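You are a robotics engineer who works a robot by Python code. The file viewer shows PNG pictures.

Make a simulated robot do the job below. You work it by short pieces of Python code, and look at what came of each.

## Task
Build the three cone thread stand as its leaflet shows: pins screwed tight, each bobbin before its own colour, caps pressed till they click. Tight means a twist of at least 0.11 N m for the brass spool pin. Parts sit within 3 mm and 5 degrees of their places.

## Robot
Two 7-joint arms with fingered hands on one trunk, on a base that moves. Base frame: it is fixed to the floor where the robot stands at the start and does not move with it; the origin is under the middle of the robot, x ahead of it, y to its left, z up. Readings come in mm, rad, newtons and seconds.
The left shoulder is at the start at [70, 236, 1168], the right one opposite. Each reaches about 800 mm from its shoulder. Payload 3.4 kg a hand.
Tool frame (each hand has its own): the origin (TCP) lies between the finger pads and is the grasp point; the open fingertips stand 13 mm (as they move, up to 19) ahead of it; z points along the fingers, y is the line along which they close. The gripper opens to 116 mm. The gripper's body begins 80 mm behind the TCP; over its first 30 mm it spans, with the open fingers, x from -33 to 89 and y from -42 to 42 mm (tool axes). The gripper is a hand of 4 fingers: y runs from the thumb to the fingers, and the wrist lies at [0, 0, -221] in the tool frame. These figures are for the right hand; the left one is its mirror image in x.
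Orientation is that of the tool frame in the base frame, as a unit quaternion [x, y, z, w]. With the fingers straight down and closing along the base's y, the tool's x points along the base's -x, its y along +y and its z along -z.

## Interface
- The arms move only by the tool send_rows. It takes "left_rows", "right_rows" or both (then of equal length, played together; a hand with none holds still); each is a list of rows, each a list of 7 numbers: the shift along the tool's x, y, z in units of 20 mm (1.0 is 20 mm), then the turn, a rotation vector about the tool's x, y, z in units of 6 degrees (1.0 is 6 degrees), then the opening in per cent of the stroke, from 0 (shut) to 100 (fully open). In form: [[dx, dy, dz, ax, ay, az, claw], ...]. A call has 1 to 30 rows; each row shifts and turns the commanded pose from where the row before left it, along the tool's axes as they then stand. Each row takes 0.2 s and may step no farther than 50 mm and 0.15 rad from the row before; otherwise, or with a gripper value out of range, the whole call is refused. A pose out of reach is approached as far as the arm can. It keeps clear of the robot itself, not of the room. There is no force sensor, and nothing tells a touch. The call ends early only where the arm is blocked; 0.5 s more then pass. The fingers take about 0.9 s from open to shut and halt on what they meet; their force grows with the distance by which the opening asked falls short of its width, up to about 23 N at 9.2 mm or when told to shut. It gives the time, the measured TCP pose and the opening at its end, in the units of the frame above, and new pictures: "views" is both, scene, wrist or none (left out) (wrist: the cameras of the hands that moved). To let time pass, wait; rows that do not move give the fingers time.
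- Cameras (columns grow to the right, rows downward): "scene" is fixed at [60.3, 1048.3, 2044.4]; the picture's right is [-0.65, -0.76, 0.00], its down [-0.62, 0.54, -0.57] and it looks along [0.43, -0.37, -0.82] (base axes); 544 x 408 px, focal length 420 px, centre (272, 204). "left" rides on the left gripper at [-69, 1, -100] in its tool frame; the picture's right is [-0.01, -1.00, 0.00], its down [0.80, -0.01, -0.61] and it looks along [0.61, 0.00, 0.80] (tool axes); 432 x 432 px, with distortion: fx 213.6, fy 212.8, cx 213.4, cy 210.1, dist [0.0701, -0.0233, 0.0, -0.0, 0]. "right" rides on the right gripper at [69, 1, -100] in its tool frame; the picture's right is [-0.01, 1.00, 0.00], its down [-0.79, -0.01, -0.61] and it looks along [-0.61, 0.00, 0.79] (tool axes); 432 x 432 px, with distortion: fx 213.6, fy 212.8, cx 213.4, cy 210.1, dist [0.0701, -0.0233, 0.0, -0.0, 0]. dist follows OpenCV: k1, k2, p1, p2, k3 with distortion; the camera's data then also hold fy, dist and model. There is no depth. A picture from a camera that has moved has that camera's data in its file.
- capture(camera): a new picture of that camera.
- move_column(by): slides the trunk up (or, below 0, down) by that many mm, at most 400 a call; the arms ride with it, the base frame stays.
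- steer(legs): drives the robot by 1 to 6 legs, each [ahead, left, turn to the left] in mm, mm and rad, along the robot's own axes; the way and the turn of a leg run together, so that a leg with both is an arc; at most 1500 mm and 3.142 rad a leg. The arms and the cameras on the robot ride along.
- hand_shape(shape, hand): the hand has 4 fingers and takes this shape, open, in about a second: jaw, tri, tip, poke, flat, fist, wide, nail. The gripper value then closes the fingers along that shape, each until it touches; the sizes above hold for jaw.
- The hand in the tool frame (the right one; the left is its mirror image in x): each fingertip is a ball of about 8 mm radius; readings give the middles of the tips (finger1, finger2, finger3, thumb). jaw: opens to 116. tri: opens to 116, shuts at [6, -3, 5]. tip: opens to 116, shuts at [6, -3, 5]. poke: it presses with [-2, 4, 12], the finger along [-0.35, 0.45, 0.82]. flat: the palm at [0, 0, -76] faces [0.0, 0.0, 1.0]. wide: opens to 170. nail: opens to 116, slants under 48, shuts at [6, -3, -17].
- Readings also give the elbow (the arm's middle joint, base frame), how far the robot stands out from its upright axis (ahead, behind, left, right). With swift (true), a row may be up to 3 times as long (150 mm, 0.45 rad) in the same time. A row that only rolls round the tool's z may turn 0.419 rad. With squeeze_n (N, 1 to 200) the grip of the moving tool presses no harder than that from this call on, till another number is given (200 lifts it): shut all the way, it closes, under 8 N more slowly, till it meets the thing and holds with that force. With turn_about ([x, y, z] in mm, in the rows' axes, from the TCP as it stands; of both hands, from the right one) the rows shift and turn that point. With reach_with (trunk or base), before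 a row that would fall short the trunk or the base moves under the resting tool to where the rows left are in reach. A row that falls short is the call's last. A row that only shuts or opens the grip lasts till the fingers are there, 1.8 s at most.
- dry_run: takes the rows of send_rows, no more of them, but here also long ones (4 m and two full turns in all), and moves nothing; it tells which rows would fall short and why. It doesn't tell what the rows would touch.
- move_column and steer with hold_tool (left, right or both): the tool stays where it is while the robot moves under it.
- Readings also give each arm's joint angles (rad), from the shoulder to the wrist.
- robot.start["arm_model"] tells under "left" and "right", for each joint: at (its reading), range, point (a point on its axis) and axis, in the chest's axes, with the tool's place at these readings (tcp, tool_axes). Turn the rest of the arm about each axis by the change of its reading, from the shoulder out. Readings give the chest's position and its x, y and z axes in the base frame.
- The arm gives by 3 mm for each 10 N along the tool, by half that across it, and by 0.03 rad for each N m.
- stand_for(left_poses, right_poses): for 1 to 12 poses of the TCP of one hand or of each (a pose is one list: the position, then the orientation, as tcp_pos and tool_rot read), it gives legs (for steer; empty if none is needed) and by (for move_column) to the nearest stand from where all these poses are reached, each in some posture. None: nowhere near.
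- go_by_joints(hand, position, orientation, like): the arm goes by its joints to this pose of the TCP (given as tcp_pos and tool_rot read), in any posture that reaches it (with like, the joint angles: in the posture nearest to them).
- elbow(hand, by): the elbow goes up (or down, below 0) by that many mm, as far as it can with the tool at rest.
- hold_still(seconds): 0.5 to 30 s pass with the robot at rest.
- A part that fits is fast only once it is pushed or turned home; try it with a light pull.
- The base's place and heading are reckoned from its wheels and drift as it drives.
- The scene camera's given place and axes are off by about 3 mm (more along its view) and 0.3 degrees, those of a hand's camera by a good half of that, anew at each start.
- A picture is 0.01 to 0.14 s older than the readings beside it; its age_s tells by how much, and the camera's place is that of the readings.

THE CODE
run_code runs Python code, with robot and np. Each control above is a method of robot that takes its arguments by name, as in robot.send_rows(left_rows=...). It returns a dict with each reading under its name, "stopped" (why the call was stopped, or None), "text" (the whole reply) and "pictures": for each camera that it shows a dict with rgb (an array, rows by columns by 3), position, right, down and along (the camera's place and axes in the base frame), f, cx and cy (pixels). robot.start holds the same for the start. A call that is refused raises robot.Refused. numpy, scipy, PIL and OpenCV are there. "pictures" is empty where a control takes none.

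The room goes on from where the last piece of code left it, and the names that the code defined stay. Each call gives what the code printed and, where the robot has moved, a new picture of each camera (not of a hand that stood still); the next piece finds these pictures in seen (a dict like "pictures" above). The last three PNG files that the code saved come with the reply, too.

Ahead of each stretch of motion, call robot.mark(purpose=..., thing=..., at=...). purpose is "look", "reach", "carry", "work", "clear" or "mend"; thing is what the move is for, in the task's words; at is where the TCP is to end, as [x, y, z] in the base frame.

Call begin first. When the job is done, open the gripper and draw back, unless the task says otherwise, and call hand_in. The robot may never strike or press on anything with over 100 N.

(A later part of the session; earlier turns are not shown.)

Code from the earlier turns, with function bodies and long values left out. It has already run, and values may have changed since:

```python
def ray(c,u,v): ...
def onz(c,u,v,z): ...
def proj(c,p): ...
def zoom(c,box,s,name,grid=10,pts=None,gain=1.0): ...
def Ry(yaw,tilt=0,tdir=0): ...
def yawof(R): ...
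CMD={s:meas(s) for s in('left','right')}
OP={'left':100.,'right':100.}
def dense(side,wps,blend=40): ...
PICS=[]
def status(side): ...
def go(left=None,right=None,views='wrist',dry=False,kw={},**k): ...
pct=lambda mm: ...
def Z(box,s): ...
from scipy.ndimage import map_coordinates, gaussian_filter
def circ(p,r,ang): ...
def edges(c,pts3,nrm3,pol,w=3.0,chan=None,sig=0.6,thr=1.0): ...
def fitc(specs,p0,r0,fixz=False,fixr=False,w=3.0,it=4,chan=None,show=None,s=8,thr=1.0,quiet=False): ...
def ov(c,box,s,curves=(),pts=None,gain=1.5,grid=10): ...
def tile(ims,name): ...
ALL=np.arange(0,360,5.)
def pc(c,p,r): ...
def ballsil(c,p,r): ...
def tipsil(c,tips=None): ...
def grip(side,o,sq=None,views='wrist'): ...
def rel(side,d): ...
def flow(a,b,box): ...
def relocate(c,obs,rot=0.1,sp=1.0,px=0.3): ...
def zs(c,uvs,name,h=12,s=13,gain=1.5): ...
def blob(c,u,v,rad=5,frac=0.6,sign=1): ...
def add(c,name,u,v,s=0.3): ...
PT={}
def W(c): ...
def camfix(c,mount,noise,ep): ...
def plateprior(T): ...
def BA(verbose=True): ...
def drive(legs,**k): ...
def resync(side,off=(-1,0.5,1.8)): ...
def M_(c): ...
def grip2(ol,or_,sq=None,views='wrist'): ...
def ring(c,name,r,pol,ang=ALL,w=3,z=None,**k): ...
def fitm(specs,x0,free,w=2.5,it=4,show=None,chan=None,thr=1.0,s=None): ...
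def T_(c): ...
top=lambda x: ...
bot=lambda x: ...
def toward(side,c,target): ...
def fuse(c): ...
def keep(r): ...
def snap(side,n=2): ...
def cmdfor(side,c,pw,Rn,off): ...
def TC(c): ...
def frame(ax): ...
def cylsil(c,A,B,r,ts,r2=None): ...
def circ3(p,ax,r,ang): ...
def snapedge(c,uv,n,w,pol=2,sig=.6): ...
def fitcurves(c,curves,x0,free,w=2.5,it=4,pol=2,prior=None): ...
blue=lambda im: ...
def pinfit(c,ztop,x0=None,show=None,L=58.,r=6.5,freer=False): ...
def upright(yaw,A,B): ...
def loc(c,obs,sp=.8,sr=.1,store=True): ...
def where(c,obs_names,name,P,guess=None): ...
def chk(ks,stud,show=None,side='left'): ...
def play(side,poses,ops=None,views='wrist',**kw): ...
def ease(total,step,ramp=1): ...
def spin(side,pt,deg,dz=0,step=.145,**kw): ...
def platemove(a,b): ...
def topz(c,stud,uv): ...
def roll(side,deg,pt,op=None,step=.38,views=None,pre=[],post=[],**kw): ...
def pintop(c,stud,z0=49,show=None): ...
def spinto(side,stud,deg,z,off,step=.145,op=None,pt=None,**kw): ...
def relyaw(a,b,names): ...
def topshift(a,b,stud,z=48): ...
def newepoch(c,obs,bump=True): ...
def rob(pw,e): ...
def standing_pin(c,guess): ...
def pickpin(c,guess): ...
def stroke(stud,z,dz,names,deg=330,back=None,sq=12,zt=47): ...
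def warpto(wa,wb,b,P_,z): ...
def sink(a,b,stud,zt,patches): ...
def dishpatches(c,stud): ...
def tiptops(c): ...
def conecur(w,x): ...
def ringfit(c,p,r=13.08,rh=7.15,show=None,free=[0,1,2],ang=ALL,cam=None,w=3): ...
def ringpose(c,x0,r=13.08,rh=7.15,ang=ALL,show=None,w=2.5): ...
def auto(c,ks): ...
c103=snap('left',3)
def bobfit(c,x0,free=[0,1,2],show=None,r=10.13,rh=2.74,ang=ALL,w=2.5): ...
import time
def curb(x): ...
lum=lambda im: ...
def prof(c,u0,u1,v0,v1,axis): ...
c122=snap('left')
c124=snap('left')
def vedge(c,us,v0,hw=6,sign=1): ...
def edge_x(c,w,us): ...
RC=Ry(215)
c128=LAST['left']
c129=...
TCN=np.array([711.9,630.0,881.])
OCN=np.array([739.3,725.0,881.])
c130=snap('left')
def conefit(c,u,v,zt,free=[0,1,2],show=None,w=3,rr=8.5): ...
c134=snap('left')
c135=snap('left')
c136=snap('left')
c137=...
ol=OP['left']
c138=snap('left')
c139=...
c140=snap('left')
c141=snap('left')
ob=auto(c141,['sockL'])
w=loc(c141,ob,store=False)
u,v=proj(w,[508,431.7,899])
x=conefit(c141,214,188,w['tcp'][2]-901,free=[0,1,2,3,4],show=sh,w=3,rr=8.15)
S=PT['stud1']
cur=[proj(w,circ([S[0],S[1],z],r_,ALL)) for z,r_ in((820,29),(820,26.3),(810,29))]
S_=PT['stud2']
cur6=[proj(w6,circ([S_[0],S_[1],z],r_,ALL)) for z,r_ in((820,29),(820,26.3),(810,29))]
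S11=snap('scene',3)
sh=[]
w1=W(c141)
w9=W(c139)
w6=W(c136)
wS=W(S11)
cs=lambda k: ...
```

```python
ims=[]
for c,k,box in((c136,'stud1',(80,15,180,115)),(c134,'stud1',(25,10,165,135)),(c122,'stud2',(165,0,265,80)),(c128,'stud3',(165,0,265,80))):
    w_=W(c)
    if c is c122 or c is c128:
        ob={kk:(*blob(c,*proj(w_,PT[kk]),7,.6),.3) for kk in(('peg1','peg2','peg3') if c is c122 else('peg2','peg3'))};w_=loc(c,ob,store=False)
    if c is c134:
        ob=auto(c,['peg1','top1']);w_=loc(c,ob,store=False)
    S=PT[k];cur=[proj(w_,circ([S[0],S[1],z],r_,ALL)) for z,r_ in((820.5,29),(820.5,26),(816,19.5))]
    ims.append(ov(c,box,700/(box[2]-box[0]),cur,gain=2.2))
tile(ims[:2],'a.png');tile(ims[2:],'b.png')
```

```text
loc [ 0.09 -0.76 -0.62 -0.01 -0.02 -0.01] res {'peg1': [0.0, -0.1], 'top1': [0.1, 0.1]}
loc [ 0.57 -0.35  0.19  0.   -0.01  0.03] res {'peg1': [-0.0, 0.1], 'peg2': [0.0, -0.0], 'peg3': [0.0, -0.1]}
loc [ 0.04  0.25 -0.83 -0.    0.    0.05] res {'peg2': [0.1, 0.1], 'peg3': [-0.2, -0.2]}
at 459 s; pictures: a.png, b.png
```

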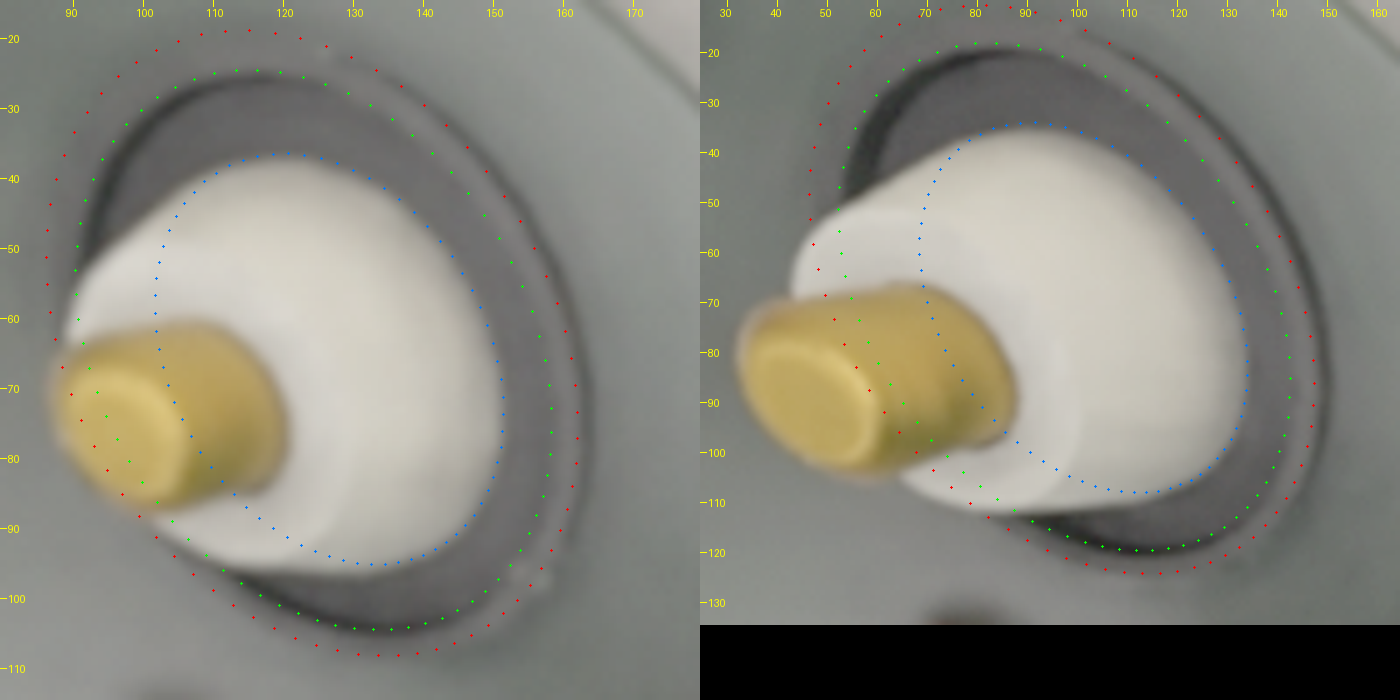

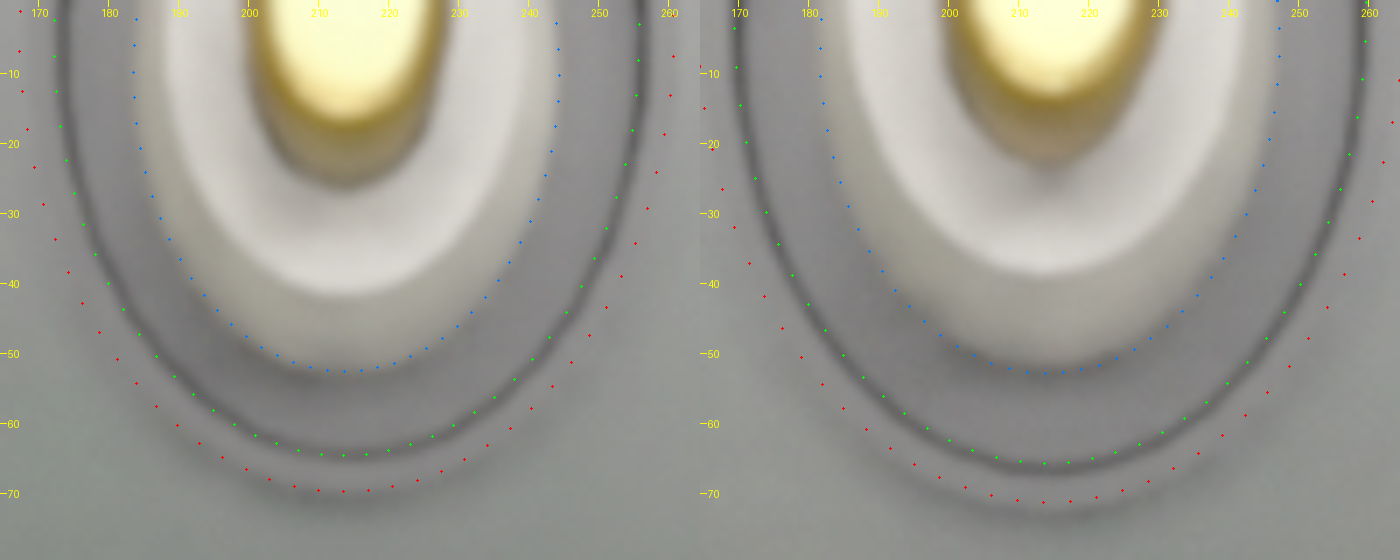

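```python
def csil(cam,top,ax,prm,h0=14,h1=68):
    # prm: r at h=14, r at h=68
    return cylsil(cam,top+ax*h0,top+ax*h1,prm[0],np.linspace(0,1,14),prm[1])
def fitcone(c,top0,ax0=(0,0),prm=(18.3,27.4,8.35),free=[0,1,2,3,4],cam=None,show=None,ts=slice(0,14),w=2.0):
    cam=M_(c) if cam is None else cam
    def cur(x):
        ax=np.array([x[3],x[4],-1.]);ax/=np.linalg.norm(ax)
        return [s[ts] for s in csil(cam,x[:3],ax,x[5:7])]+[proj(cam,circ3(x[:3],ax,x[7],ALL))]
    x,rms,e=fitcurves(cam,cur,np.r_[top0,ax0,prm],free,w=w,pol=lambda im:im@np.array([.5,.4,.1]))
    return x,rms,e,cur(x)
# widths of the teal cone: on the table (c129) and on the plate (c136), from chroma-free luminance and colour profiles
def width(c,v0,v1,ul,ur,f):
    g=gaussian_filter(f(c['rgb'].astype(float)),.6)[v0:v1].mean(0);uu=np.arange(0,431,.02);I=map_coordinates(g,[uu],order=3);G=np.abs(np.gradient(I))
    a=uu[(uu>ul-3)&(uu<ul+3)][G[(uu>ul-3)&(uu<ul+3)].argmax()];b=uu[(uu>ur-3)&(uu<ur+3)][G[(uu>ur-3)&(uu<ur+3)].argmax()];return round(a,2),round(b,2),round(b-a,2)
red=lambda im:im[...,0]
print('core',width(c129,171,176,195.5,231,red),width(c136,166,171,196,232,red))
print('hole',width(c129,176,180,201,225,red),width(c136,171,175,202,226,red))
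print('body',width(c129,158,166,186,240,red),width(c136,153,161,187,241,red))
print(M_(c129)['tcp'],c129['tcp'],W(c136)['tcp'],c136['tcp'],M_(c130)['tcp'],M_(c137)['tcp'])
t=TC(c129)
for k in(0.99,1,1.01):
    out=[]
    for u,v in((213.2,177.3),(214,172.1)):
        o_,d_=ray(t,u,v);out.append(o_+d_/(d_@t['along'])*143*k)
    print(k,out)
```

```text
core (np.float64(195.4), np.float64(230.8), np.float64(35.4)) (np.float64(196.76), np.float64(231.5), np.float64(34.74))
hole (np.float64(201.2), np.float64(225.04), np.float64(23.84)) (np.float64(202.2), np.float64(225.9), np.float64(23.7))
body (np.float64(186.02), np.float64(240.26), np.float64(54.24)) (np.float64(188.34), np.float64(239.46), np.float64(51.12))
[713.67 631.94 908.67] [713.67 631.94 908.67] [507.18 344.87 930.03] [505.46 344.5  930.46] [714.27 630.08 852.15] [743.34 724.36 849.29]
0.99 [array([ 0.49, -0.51, 24.58]), array([-2.24, -1.02, 26.66])]
1 [array([ 1.18, -0.52, 25.85]), array([-1.58, -1.04, 27.96])]
1.01 [array([ 1.87, -0.53, 27.12]), array([-0.92, -1.05, 29.25])]
at 459 s; pictures: none, as the robot has not moved
```

```python
def nearedges(c,k,zb):
    w_=W(c);S=PT[k];g=c['rgb'].astype(float)[:,209:217].mean(1);L=lum(g);v0=int(proj(w_,[S[0]+29*np.cos(np.radians(35)),S[1]+29*np.sin(np.radians(35)),810])[1])
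    print(' '.join(f'{v}:{L[v]:.0f}' for v in range(v0-4,v0+16)))
    f=lambda v,z:round(float((onz(w_,213,v,z)-S)[:2]@[np.cos(np.radians(35)),np.sin(np.radians(35))]),1)
    print('   r@810',[(v,f(v,810)) for v in range(v0-1,v0+3)],'r@820.5',[(v,f(v,820.5)) for v in range(v0+2,v0+6)],'r@bulge',[(v,f(v,zb)) for v in range(v0+4,v0+10)])
nearedges(c134,'stud2',832.5);nearedges(c135,'stud2',832);nearedges(c136,'stud2',828);nearedges(c140,'stud1',833.5);nearedges(c141,'stud1',835)
tile([ov(c,b,11,gain=2.2,grid=5) for c,b in((c134,(190,105,236,135)),(c136,(190,92,236,122)),(c140,(190,108,236,138)))],'a.png')
```

```text
108:53 109:51 110:50 111:48 112:47 113:44 114:35 115:22 116:16 117:18 118:20 119:21 120:25 121:38 122:51 123:57 124:57 125:58 126:60 127:61
   r@810 [(111, 29.9), (112, 29.3), (113, 28.6), (114, 27.9)] r@820.5 [(114, 30.4), (115, 29.7), (116, 29.1), (117, 28.4)] r@bulge [(116, 32.0), (117, 31.4), (118, 30.8), (119, 30.2), (120, 29.6), (121, 29.0)]
107:57 108:55 109:52 110:51 111:50 112:46 113:33 114:19 115:16 116:20 117:24 118:25 119:33 120:47 121:59 122:62 123:63 124:63 125:64 126:65
   r@810 [(110, 30.2), (111, 29.5), (112, 28.8), (113, 28.2)] r@820.5 [(113, 30.6), (114, 29.9), (115, 29.3), (116, 28.7)] r@bulge [(115, 32.0), (116, 31.4), (117, 30.8), (118, 30.2), (119, 29.6), (120, 29.0)]
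95:69 96:67 97:65 98:63 99:59 100:47 101:30 102:23 103:32 104:45 105:55 106:60 107:60 108:60 109:61 110:63 111:65 112:66 113:67 114:67
   r@810 [(98, 29.9), (99, 29.1), (100, 28.3), (101, 27.5)] r@820.5 [(101, 29.4), (102, 28.7), (103, 27.9), (104, 27.1)] r@bulge [(103, 29.3), (104, 28.6), (105, 27.8), (106, 27.0), (107, 26.3), (108, 25.5)]
113:46 114:44 115:42 116:40 117:40 118:38 119:31 120:19 121:11 122:11 123:11 124:14 125:32 126:55 127:67 128:71 129:71 130:71 131:72 132:72
   r@810 [(116, 30.0), (117, 29.3), (118, 28.7), (119, 28.0)] r@820.5 [(119, 30.7), (120, 30.0), (121, 29.4), (122, 28.8)] r@bulge [(121, 32.9), (122, 32.3), (123, 31.7), (124, 31.1), (125, 30.5), (126, 29.9)]
96:68 97:66 98:64 99:62 100:60 101:51 102:35 103:24 104:28 105:37 106:60 107:84 108:90 109:83 110:79 111:78 112:79 113:81 114:82 115:83
   r@810 [(99, 30.0), (100, 29.2), (101, 28.4), (102, 27.5)] r@820.5 [(102, 29.5), (103, 28.7), (104, 27.9), (105, 27.1)] r@bulge [(104, 30.8), (105, 30.1), (106, 29.3), (107, 28.6), (108, 27.8), (109, 27.0)]
at 459 s; pictures: a.png
```

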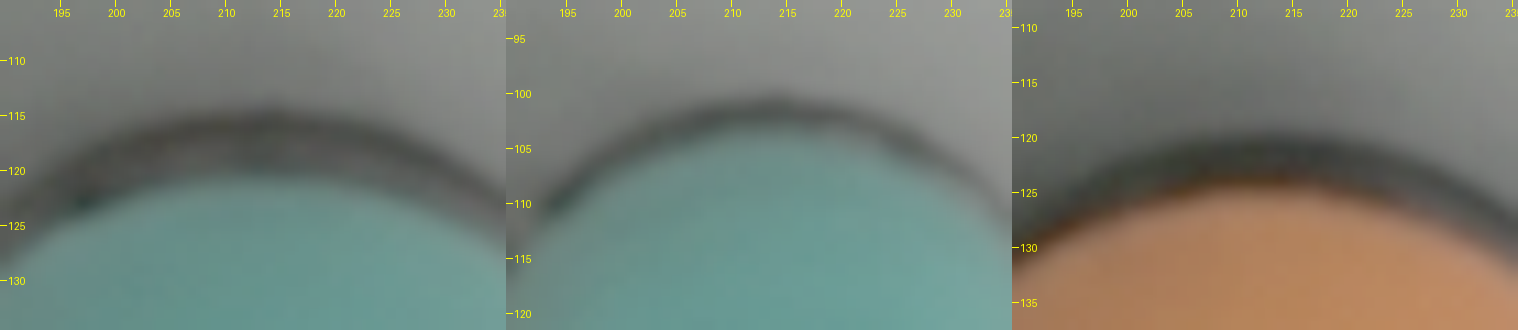

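```python
axO=np.array([0.135,0.102,-0.986]);topO=np.array([499.6,424.6,901.0])
RT=Ry(232,9.7,37.2);print(RT[:,2])
resync('left',(0,0,0))
off=W(c141)['tcp']-CMD['left'][0];print(off)
pg=topO+axO*31-RT@np.array([1.3,0.2,0])-off
wl=[(pg-axO*50,Ry(226,6,37.2),pct(56)),(pg-axO*28,RT,pct(56)),(pg,RT,pct(52))]
r=go(left=wl,dry=True)
if 'short' not in r['text']:
    robot.mark(purpose='mend',thing='orange cone',at=[float(x) for x in pg])
    r=go(left=wl,v=16,blend=12,w=.1)
    c142=snap('left');t=TC(c142);u,v=proj(t,[1.3,.2,-31]);sh=[];x=conefit(c142,u,v,-31,free=[0,1,2,3,4],show=sh,w=5);tile(sh,'a.png')
```

```text
[ 0.13  0.1  -0.99]
[-0.   -0.2  -0.12]
6 rows
every row is in reach
left fingertips at the last pose, as now bent (base frame): [[489.0, 465.0, 868.0], [466.0, 436.0, 862.0], [520.0, 393.0, 863.0], [543.0, 422.0, 870.0]]
left tcp [504.  427.9 870.7] meas-cmd [-0.73 -0.95 -0.08] rot err deg [0.38, 0.18, -0.07] grip 52.5 q [1.49, 0.7, -2.11, 2.3, -2.15, 1.31, 1.08] elbow [482.5, 683.6, 1214.5]
cone top tool [  0.19   0.03 -31.29] [0.8 0.2] rms 0.08
at 461 s; pictures: scene, left, a.png
```

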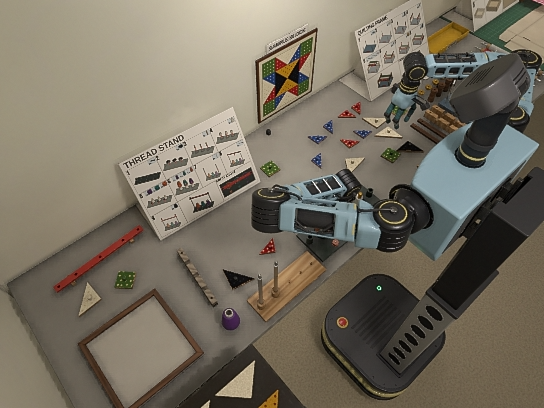

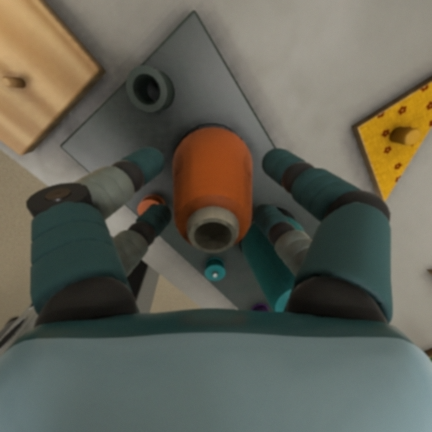

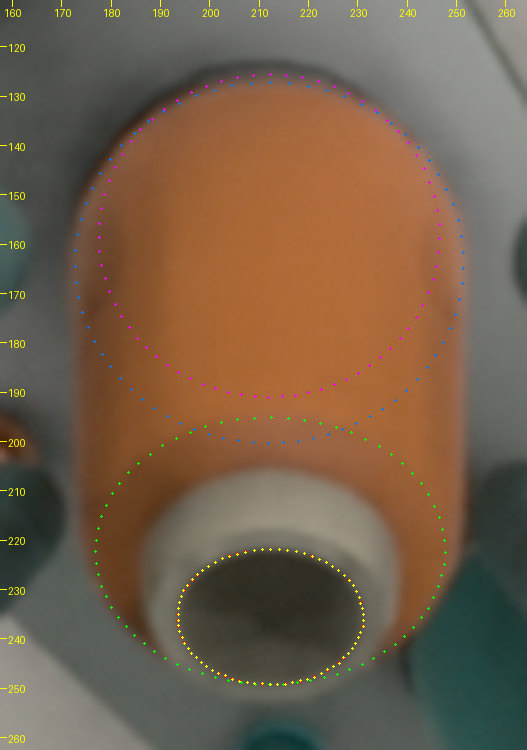

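```python
r=grip('left',pct(20),sq=14,views=None);time.sleep(.6);ol=OP['left']
RC2=Ry(232);p0=CMD['left'][0].copy()
pe=np.r_[PT['stud1'][:2],877]-RC2@np.array([1.2,0.2,0])-off
r=go(left=[(p0-axO*4,RT,ol),(pe,RC2,ol)],v=5,w=.05,blend=2)
def footcheck(c,k,names):
    x=conefit(c,212,236,-30,free=[0,1,2,3,4],w=5)
    ob=auto(c,names);w_=loc(c,ob,store=False);S=PT[k];top=w_['tcp']+w_['R']@x[:3];ax=w_['R']@np.array([x[3],x[4],1.])
    print('top',top,'foot',top+ax*83-[S[0],S[1],0],'tcp',w_['tcp'])
    e=-w_['R'][:,0].copy();e[2]=0;e/=np.linalg.norm(e);u0,v0=proj(w_,np.r_[S[:2],810]+28*e);v0=int(v0);zb=top[2]-71
    L=lum(c['rgb'].astype(float)[:,int(u0)-3:int(u0)+5].mean(1));print(' '.join(f'{v}:{L[v]:.0f}' for v in range(v0-4,v0+16)))
    f=lambda v,z:round(float((onz(w_,u0,v,z)-S)@e),1)
    print('r@810',[(v,f(v,810)) for v in range(v0-2,v0+3)],'r@bulge',[(v,f(v,zb)) for v in range(v0+4,v0+14)])
    cur=[proj(w_,circ([S[0],S[1],zb],28.1,ALL)),proj(w_,circ([S[0],S[1],810],27.9,ALL))]
    ov(c,(165,105,260,200),9,cur,gain=2,grid=5).save('a.png');return w_,x,e
c143=snap('left');w,x,e=footcheck(c143,'stud1',['sockL'])
```

```text
left tcp [503.7 427.9 870.5] meas-cmd [-1.03 -0.95 -0.28] rot err deg [0.38, 0.18, -0.07] grip 29.6 q [1.49, 0.7, -2.11, 2.3, -2.15, 1.31, 1.08] elbow [482.5, 683.6, 1214.5]
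left tcp [507.9 431.8 875.8] meas-cmd [-0.93 -0.89 -1.32] rot err deg [0.15, -0.05, -0.15] grip 29.1 q [1.52, 0.82, -2.06, 2.25, -1.96, 1.19, 0.85] elbow [463.3, 708.6, 1222.3]
cone top tool [  0.72   0.23 -31.47] [1.  0.4] rms 0.1
loc [ 0.04 -0.52 -0.04 -0.01 -0.   -0.  ] res {'sockL': [0.0, 0.0]}
top [507.92 431.55 907.28] foot [ -1.28  -0.55 824.27] tcp [508.56 432.09 875.81]
112:44 113:42 114:41 115:39 116:34 117:23 118:15 119:15 120:20 121:23 122:24 123:22 124:16 125:11 126:30 127:53 128:65 129:66 130:65 131:65
r@810 [(114, 29.4), (115, 28.7), (116, 28.1), (117, 27.4), (118, 26.7)] r@bulge [(120, 32.1), (121, 31.5), (122, 30.9), (123, 30.3), (124, 29.7), (125, 29.1), (126, 28.5), (127, 27.9), (128, 27.3), (129, 26.7)]
at 464 s; pictures: scene, left, a.png
```

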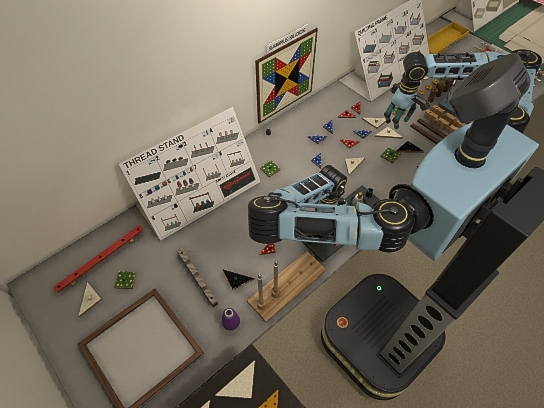

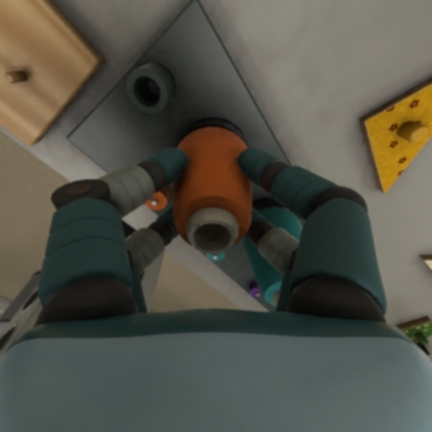

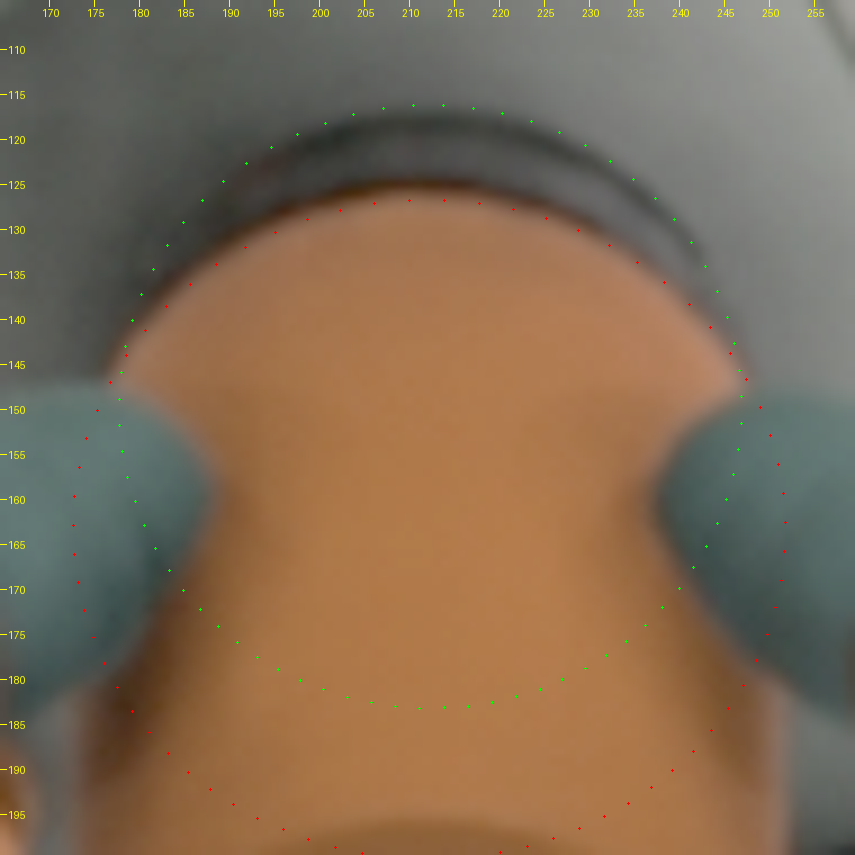

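```python
r=go(left=[(rel('left',-0.2*e+[0,0,-7]),RC2,ol)],v=3)
c144=snap('left');w,x,e=footcheck(c144,'stud1',['sockL'])
```

```text
left tcp [508.2 431.9 871.6] meas-cmd [-0.51 -0.64  1.48] rot err deg [0.2, -0.16, -0.3] grip 29.0 q [1.51, 0.81, -2.08, 2.23, -1.97, 1.17, 0.86] elbow [463.4, 706.0, 1222.1]
cone top tool [  0.8    0.2  -31.42] [1.  0.1] rms 0.09
loc [ 0.78 -0.44 -0.27 -0.01 -0.01 -0.01] res {'sockL': [0.1, -0.0]}
top [508.76 431.38 902.77] foot [ -0.09  -0.97 819.76] tcp [509.48 432.03 871.35]
114:43 115:40 116:39 117:36 118:33 119:27 120:17 121:11 122:11 123:13 124:16 125:19 126:32 127:49 128:58 129:59 130:59 131:61 132:63 133:64
r@810 [(116, 29.8), (117, 29.1), (118, 28.4), (119, 27.8), (120, 27.1)] r@bulge [(122, 31.5), (123, 30.9), (124, 30.3), (125, 29.7), (126, 29.1), (127, 28.5), (128, 27.9), (129, 27.3), (130, 26.7), (131, 26.1)]
at 465 s; pictures: scene, left, a.png
```

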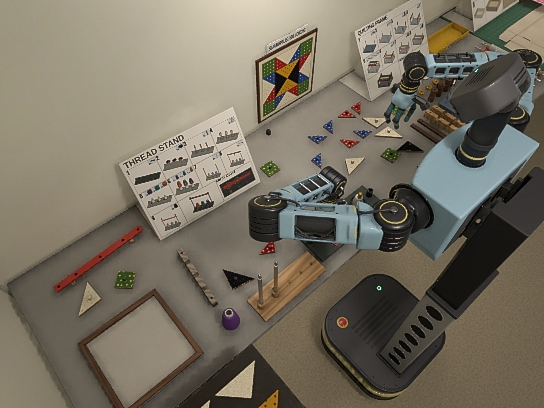

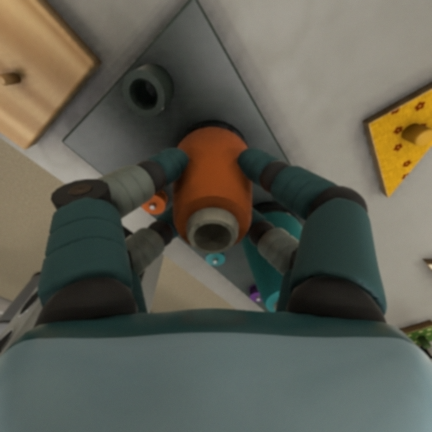

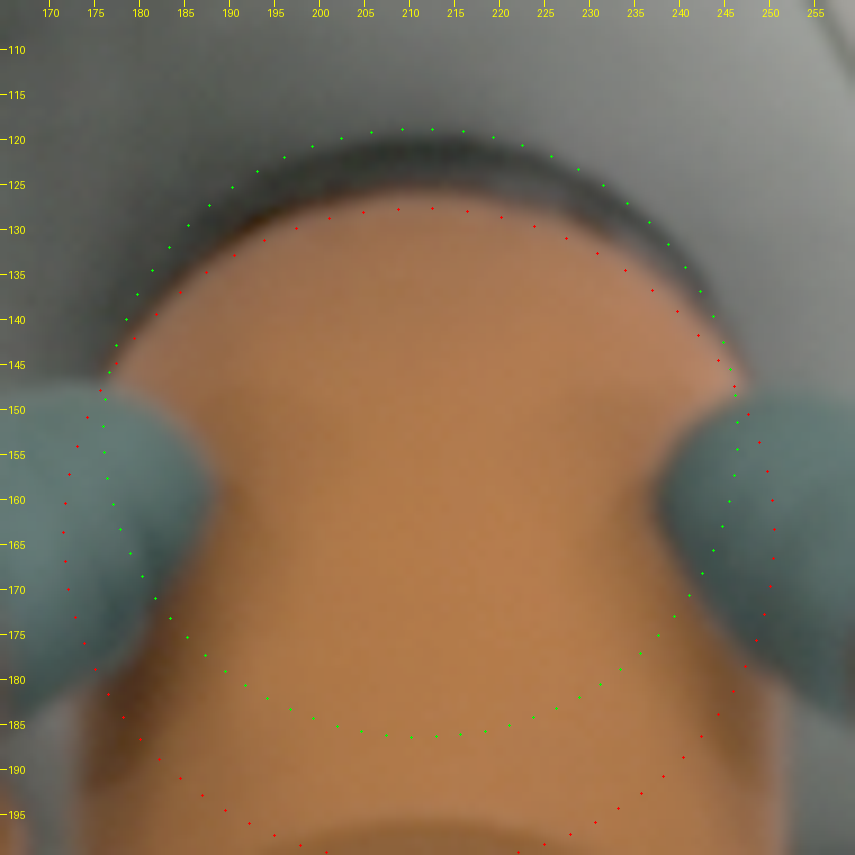

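```python
tile([ov(c138,(340,0,432,105),8,gain=1.4,grid=0),ov(c137,(372,0,432,125),6.7,gain=1.4,grid=0)],'a.png')
tile([ov(c103,(0,70,110,185),7,gain=1.6,grid=0),ov(c124,(340,0,432,110),7,gain=1.6,grid=0)],'b.png')
# earlier pictures in which the leaflet's finished-stand panel lies in view
pt=np.array([862,680,850.]);L=[]
for c in PICS:
    if c.get('cam')=='scene' or 'rgb' not in c: continue
    try: m=M_(c)
    except Exception: continue
    d=pt-m['position'];z=d@m['along']
    if z>0:
        u,v=proj(m,pt)
        if np.hypot(d@m['right'],d@m['down'])/z<1.4 and 0<u<432 and 0<v<320: L.append((c['id'],c['cam'],round(np.linalg.norm(d)),int(u),int(v)))
print(L)
```

```text
[(1, 'right', 989, 421, 298)]
at 465 s; pictures: a.png, b.png
```

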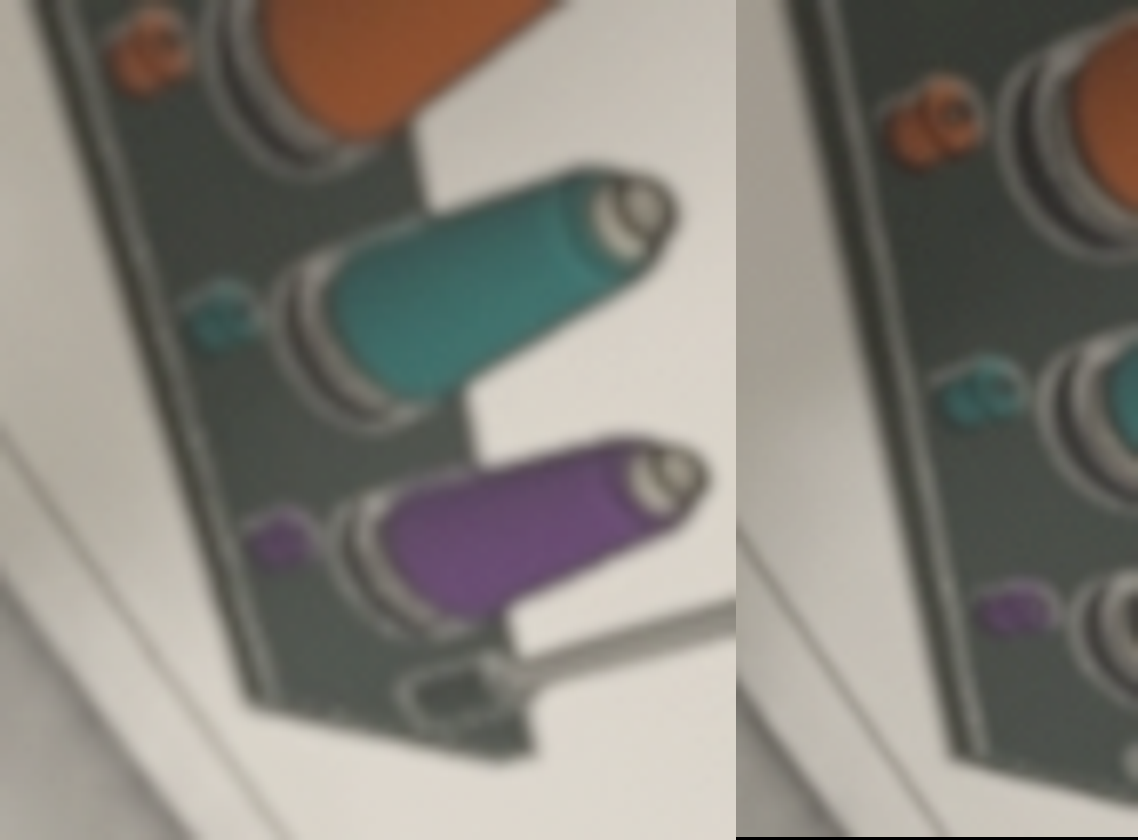

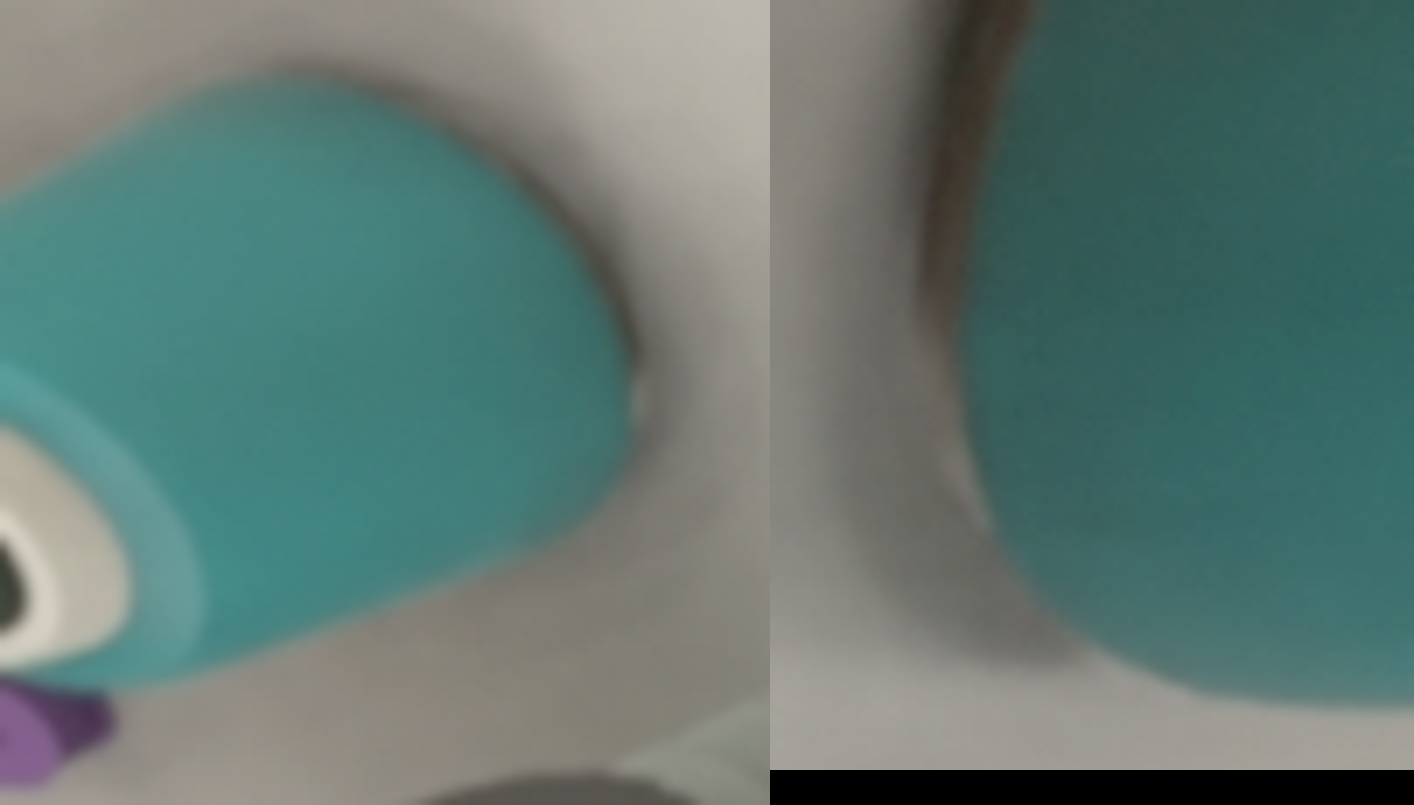

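```python
ims=[]
for c,box,cen in((c103,(45,72,110,165),TCN),(c124,(345,0,410,93),TCN),(c124,(140,0,232,40),OCN)):
    m=M_(c);cur=[proj(m,circ([cen[0],cen[1],z],r_,np.arange(0,360,3))) for z,r_ in((797.5,26),(797.5,23),(808,28))]
    ims.append(ov(c,box,8,cur,gain=1.8))
tile(ims,'a.png')
```

```text
at 465 s; pictures: a.png
```

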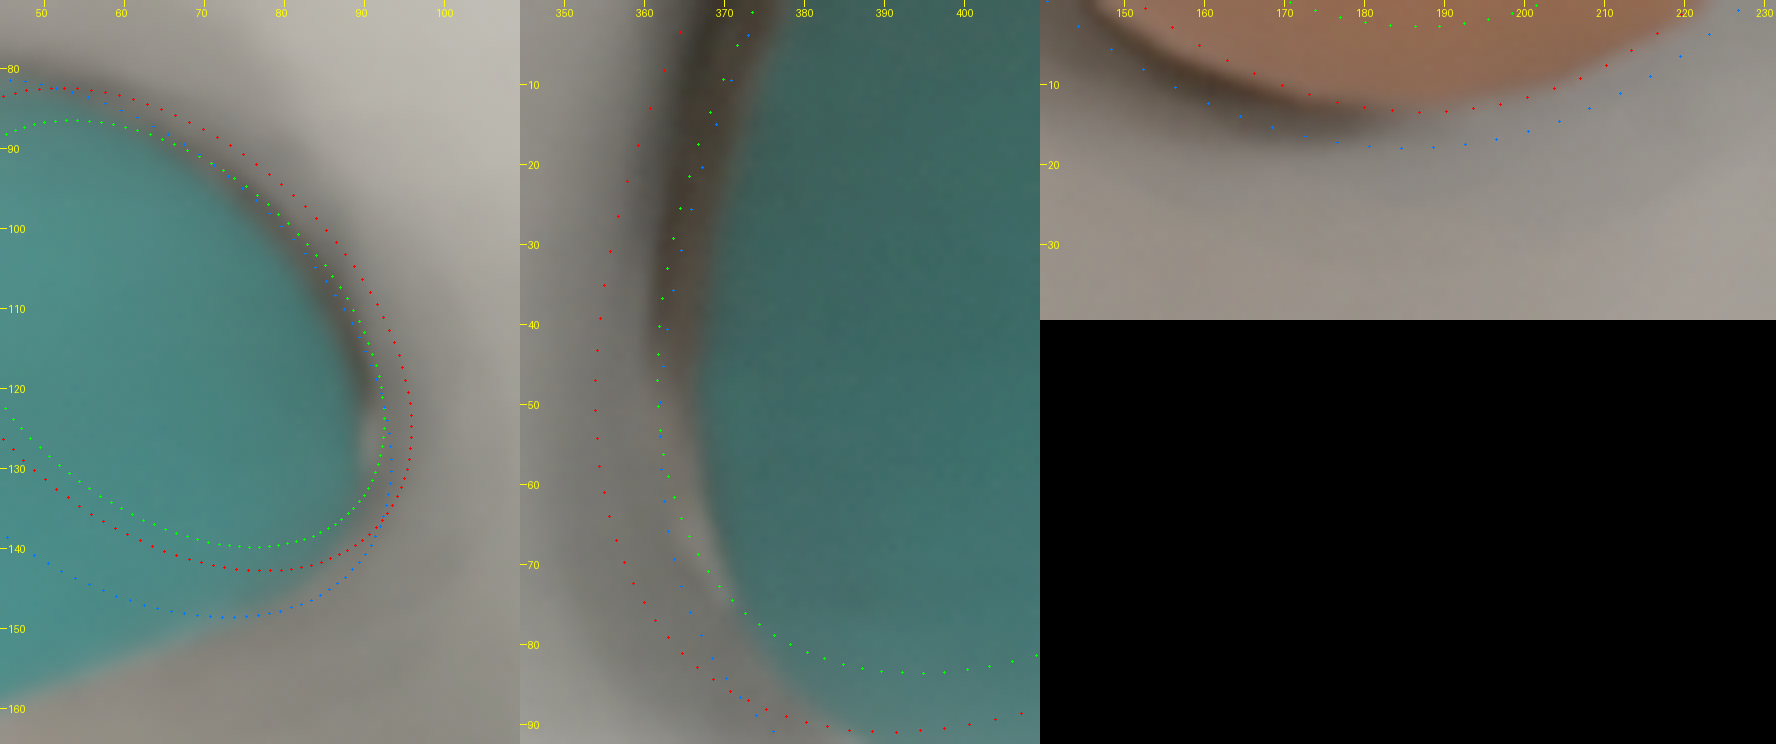

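```python
p0=CMD['left'][0].copy()
r=go(left=[(p0+[-0.5,-0.15,3.2],RC2,ol),(p0+[-1.4,-0.4,3.2],RC2,ol),(p0+[-1.4,-0.4,-1.0],RC2,ol)],v=2,blend=.5)
c145=snap('left');w,x,e=footcheck(c145,'stud1',['sockL'])
```

```text
left tcp [506.9 430.5 870.2] meas-cmd [-0.41 -1.64  1.08] rot err deg [0.26, -0.0, -0.3] grip 29.5 q [1.5, 0.8, -2.09, 2.23, -1.98, 1.17, 0.86] elbow [466.6, 704.1, 1218.8]
cone top tool [  0.77   0.39 -31.76] [ 0.3 -0.4] rms 0.08
loc [ 0.02 -0.01 -0.01 -0.   -0.   -0.  ] res {'sockL': [0.0, -0.0]}
top [507.21 431.06 901.26] foot [ -0.53  -0.89 818.26] tcp [507.99 431.59 869.51]
113:46 114:44 115:42 116:41 117:37 118:26 119:15 120:12 121:15 122:22 123:25 124:25 125:24 126:31 127:46 128:55 129:58 130:59 131:61 132:62
r@810 [(115, 29.5), (116, 28.9), (117, 28.2), (118, 27.6), (119, 26.9)] r@bulge [(121, 30.9), (122, 30.3), (123, 29.7), (124, 29.1), (125, 28.5), (126, 27.9), (127, 27.3), (128, 26.7), (129, 26.1), (130, 25.5)]
at 467 s; pictures: scene, a.png
```

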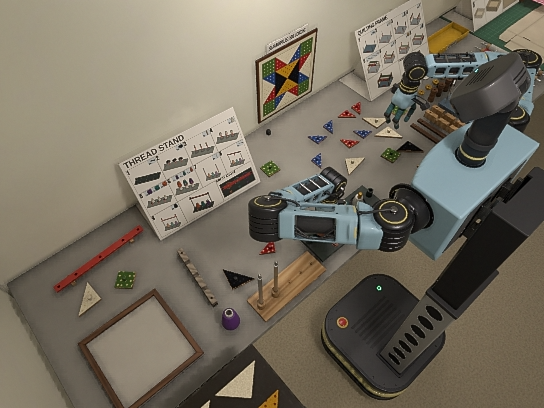

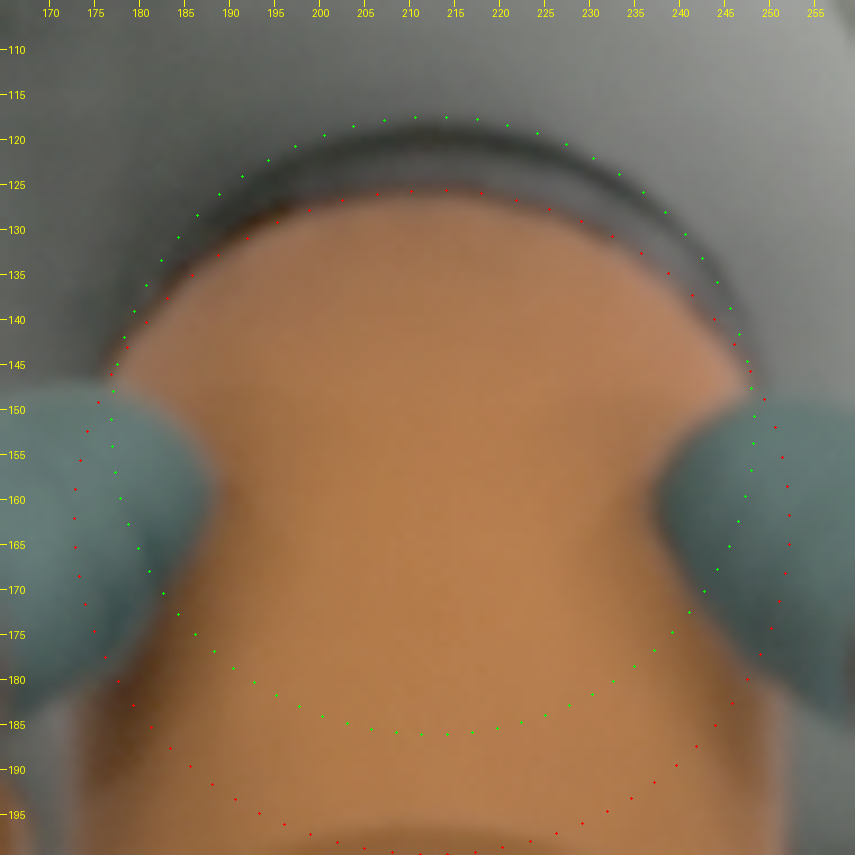

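```python
r=go(left=[(rel('left',(0,0,-3.5)),RC2,ol)],v=2)
c146=snap('left');w,x,e=footcheck(c146,'stud1',['sockL'])
```

```text
left tcp [507.9 430.7 866.5] meas-cmd [ 0.59 -1.44  0.88] rot err deg [0.2, -0.16, -0.15] grip 29.5 q [1.5, 0.8, -2.09, 2.23, -1.99, 1.17, 0.86] elbow [466.8, 704.6, 1216.2]
cone top tool [  1.36   0.41 -31.69] [ 0. -0.] rms 0.12
loc [-0.7  -0.11  0.22  0.    0.    0.01] res {'sockL': [-0.0, 0.0]}
top [506.2  430.36 898.4 ] foot [ -1.58  -1.02 815.41] tcp [507.41 431.31 866.72]
113:43 114:42 115:40 116:39 117:35 118:24 119:14 120:12 121:14 122:20 123:24 124:24 125:23 126:29 127:42 128:51 129:53 130:55 131:57 132:58
r@810 [(115, 29.6), (116, 29.0), (117, 28.3), (118, 27.7), (119, 27.1)] r@bulge [(121, 30.3), (122, 29.7), (123, 29.1), (124, 28.5), (125, 27.9), (126, 27.3), (127, 26.7), (128, 26.1), (129, 25.5), (130, 24.9)]
at 468 s; pictures: scene, a.png
```

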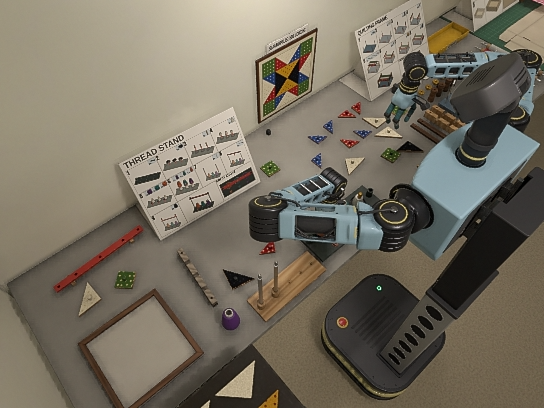

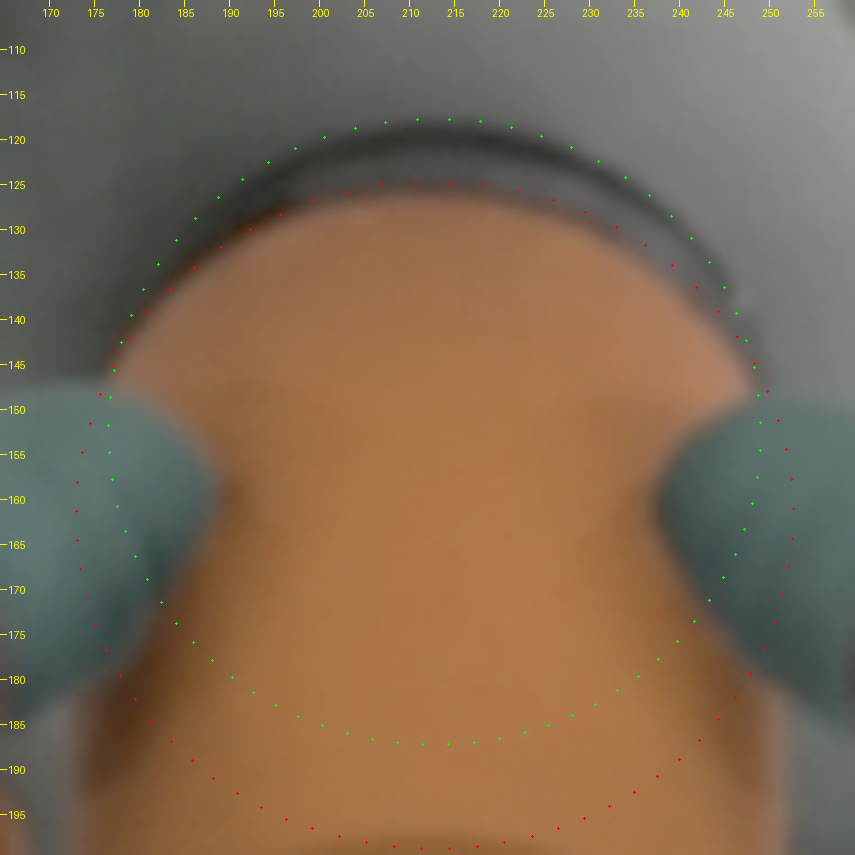

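```python
r=go(left=[(rel('left',(0.3,0.3,-2)),RC2,ol)],v=2,views=None)
robot.mark(purpose='clear',thing='orange cone',at=[508,432,935])
grip('left',pct(48),views=None)
r=go(left=[(rel('left',(0,0,68)),RC2,pct(54))],v=25)
c147=snap('left');ob=auto(c147,['sockL']);w=loc(c147,ob,store=False)
u,v=proj(w,[508,431.7,897]);sh=[];x=conefit(c147,u,v,w['tcp'][2]-897,free=[0,1,2,3,4],show=sh,w=3,rr=8.2);tile(sh,'a.png')
print(w['tcp'],w['tcp']+w['R']@x[:3],PT['stud1'])
```

```text
left tcp [508.  430.7 866.2] meas-cmd [ 0.39 -1.74  2.58] rot err deg [0.1, -0.21, -0.3] grip 30.0 q [1.5, 0.8, -2.09, 2.23, -1.99, 1.17, 0.86] elbow [464.1, 707.7, 1222.1]
left tcp [506.2 431.2 863.1] meas-cmd [-1.41 -1.24 -0.52] rot err deg [0.2, -0.16, -0.15] grip 48.0 q [1.49, 0.8, -2.09, 2.22, -2.0, 1.16, 0.86] elbow [467.3, 701.3, 1220.1]
left tcp [506.9 433.3 930.1] meas-cmd [-0.71  0.86 -1.52] rot err deg [0.2, -0.16, -0.15] grip 53.2 q [1.62, 0.87, -2.0, 2.34, -1.83, 1.27, 0.84] elbow [456.6, 719.1, 1246.4]
loc [-0.13 -0.55  0.01 -0.01  0.    0.  ] res {'sockL': [0.0, 0.0]}
cone top tool [ 1.14 -0.02 32.13] [ 1.  -0.4] rms 0.06
[507.62 432.14 930.15] [506.98 431.37 898.02] [507.93 431.67 828.4 ]
at 472 s; pictures: scene, left, a.png
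```

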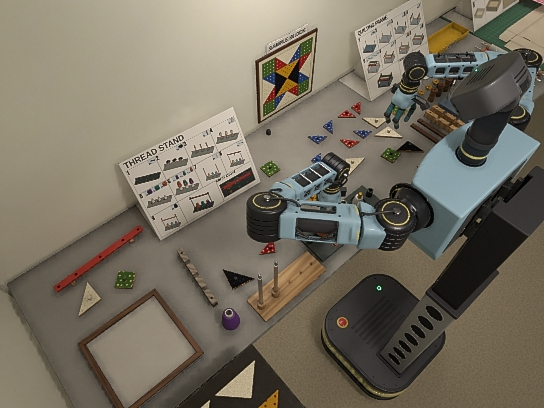

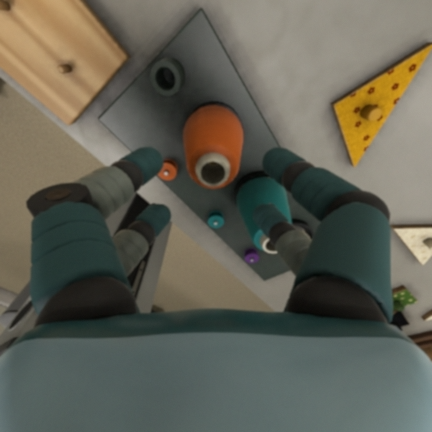

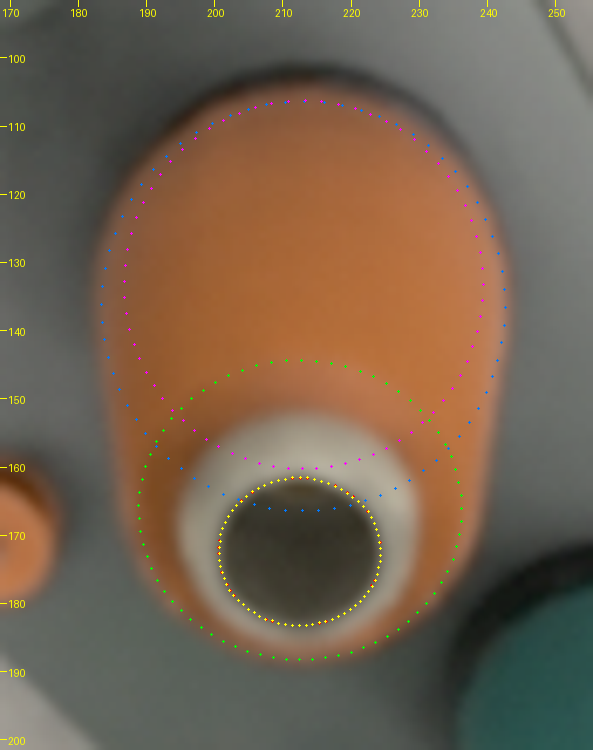

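```python
S12=snap('scene',6)
zoom(S12,(0,190,272,408),6,'a.png',grid=20,gain=1.3)
zoom(S12,(230,0,544,230),5.2,'b.png',grid=20,gain=1.3)
```

```text
at 472 s; pictures: a.png, b.png
```

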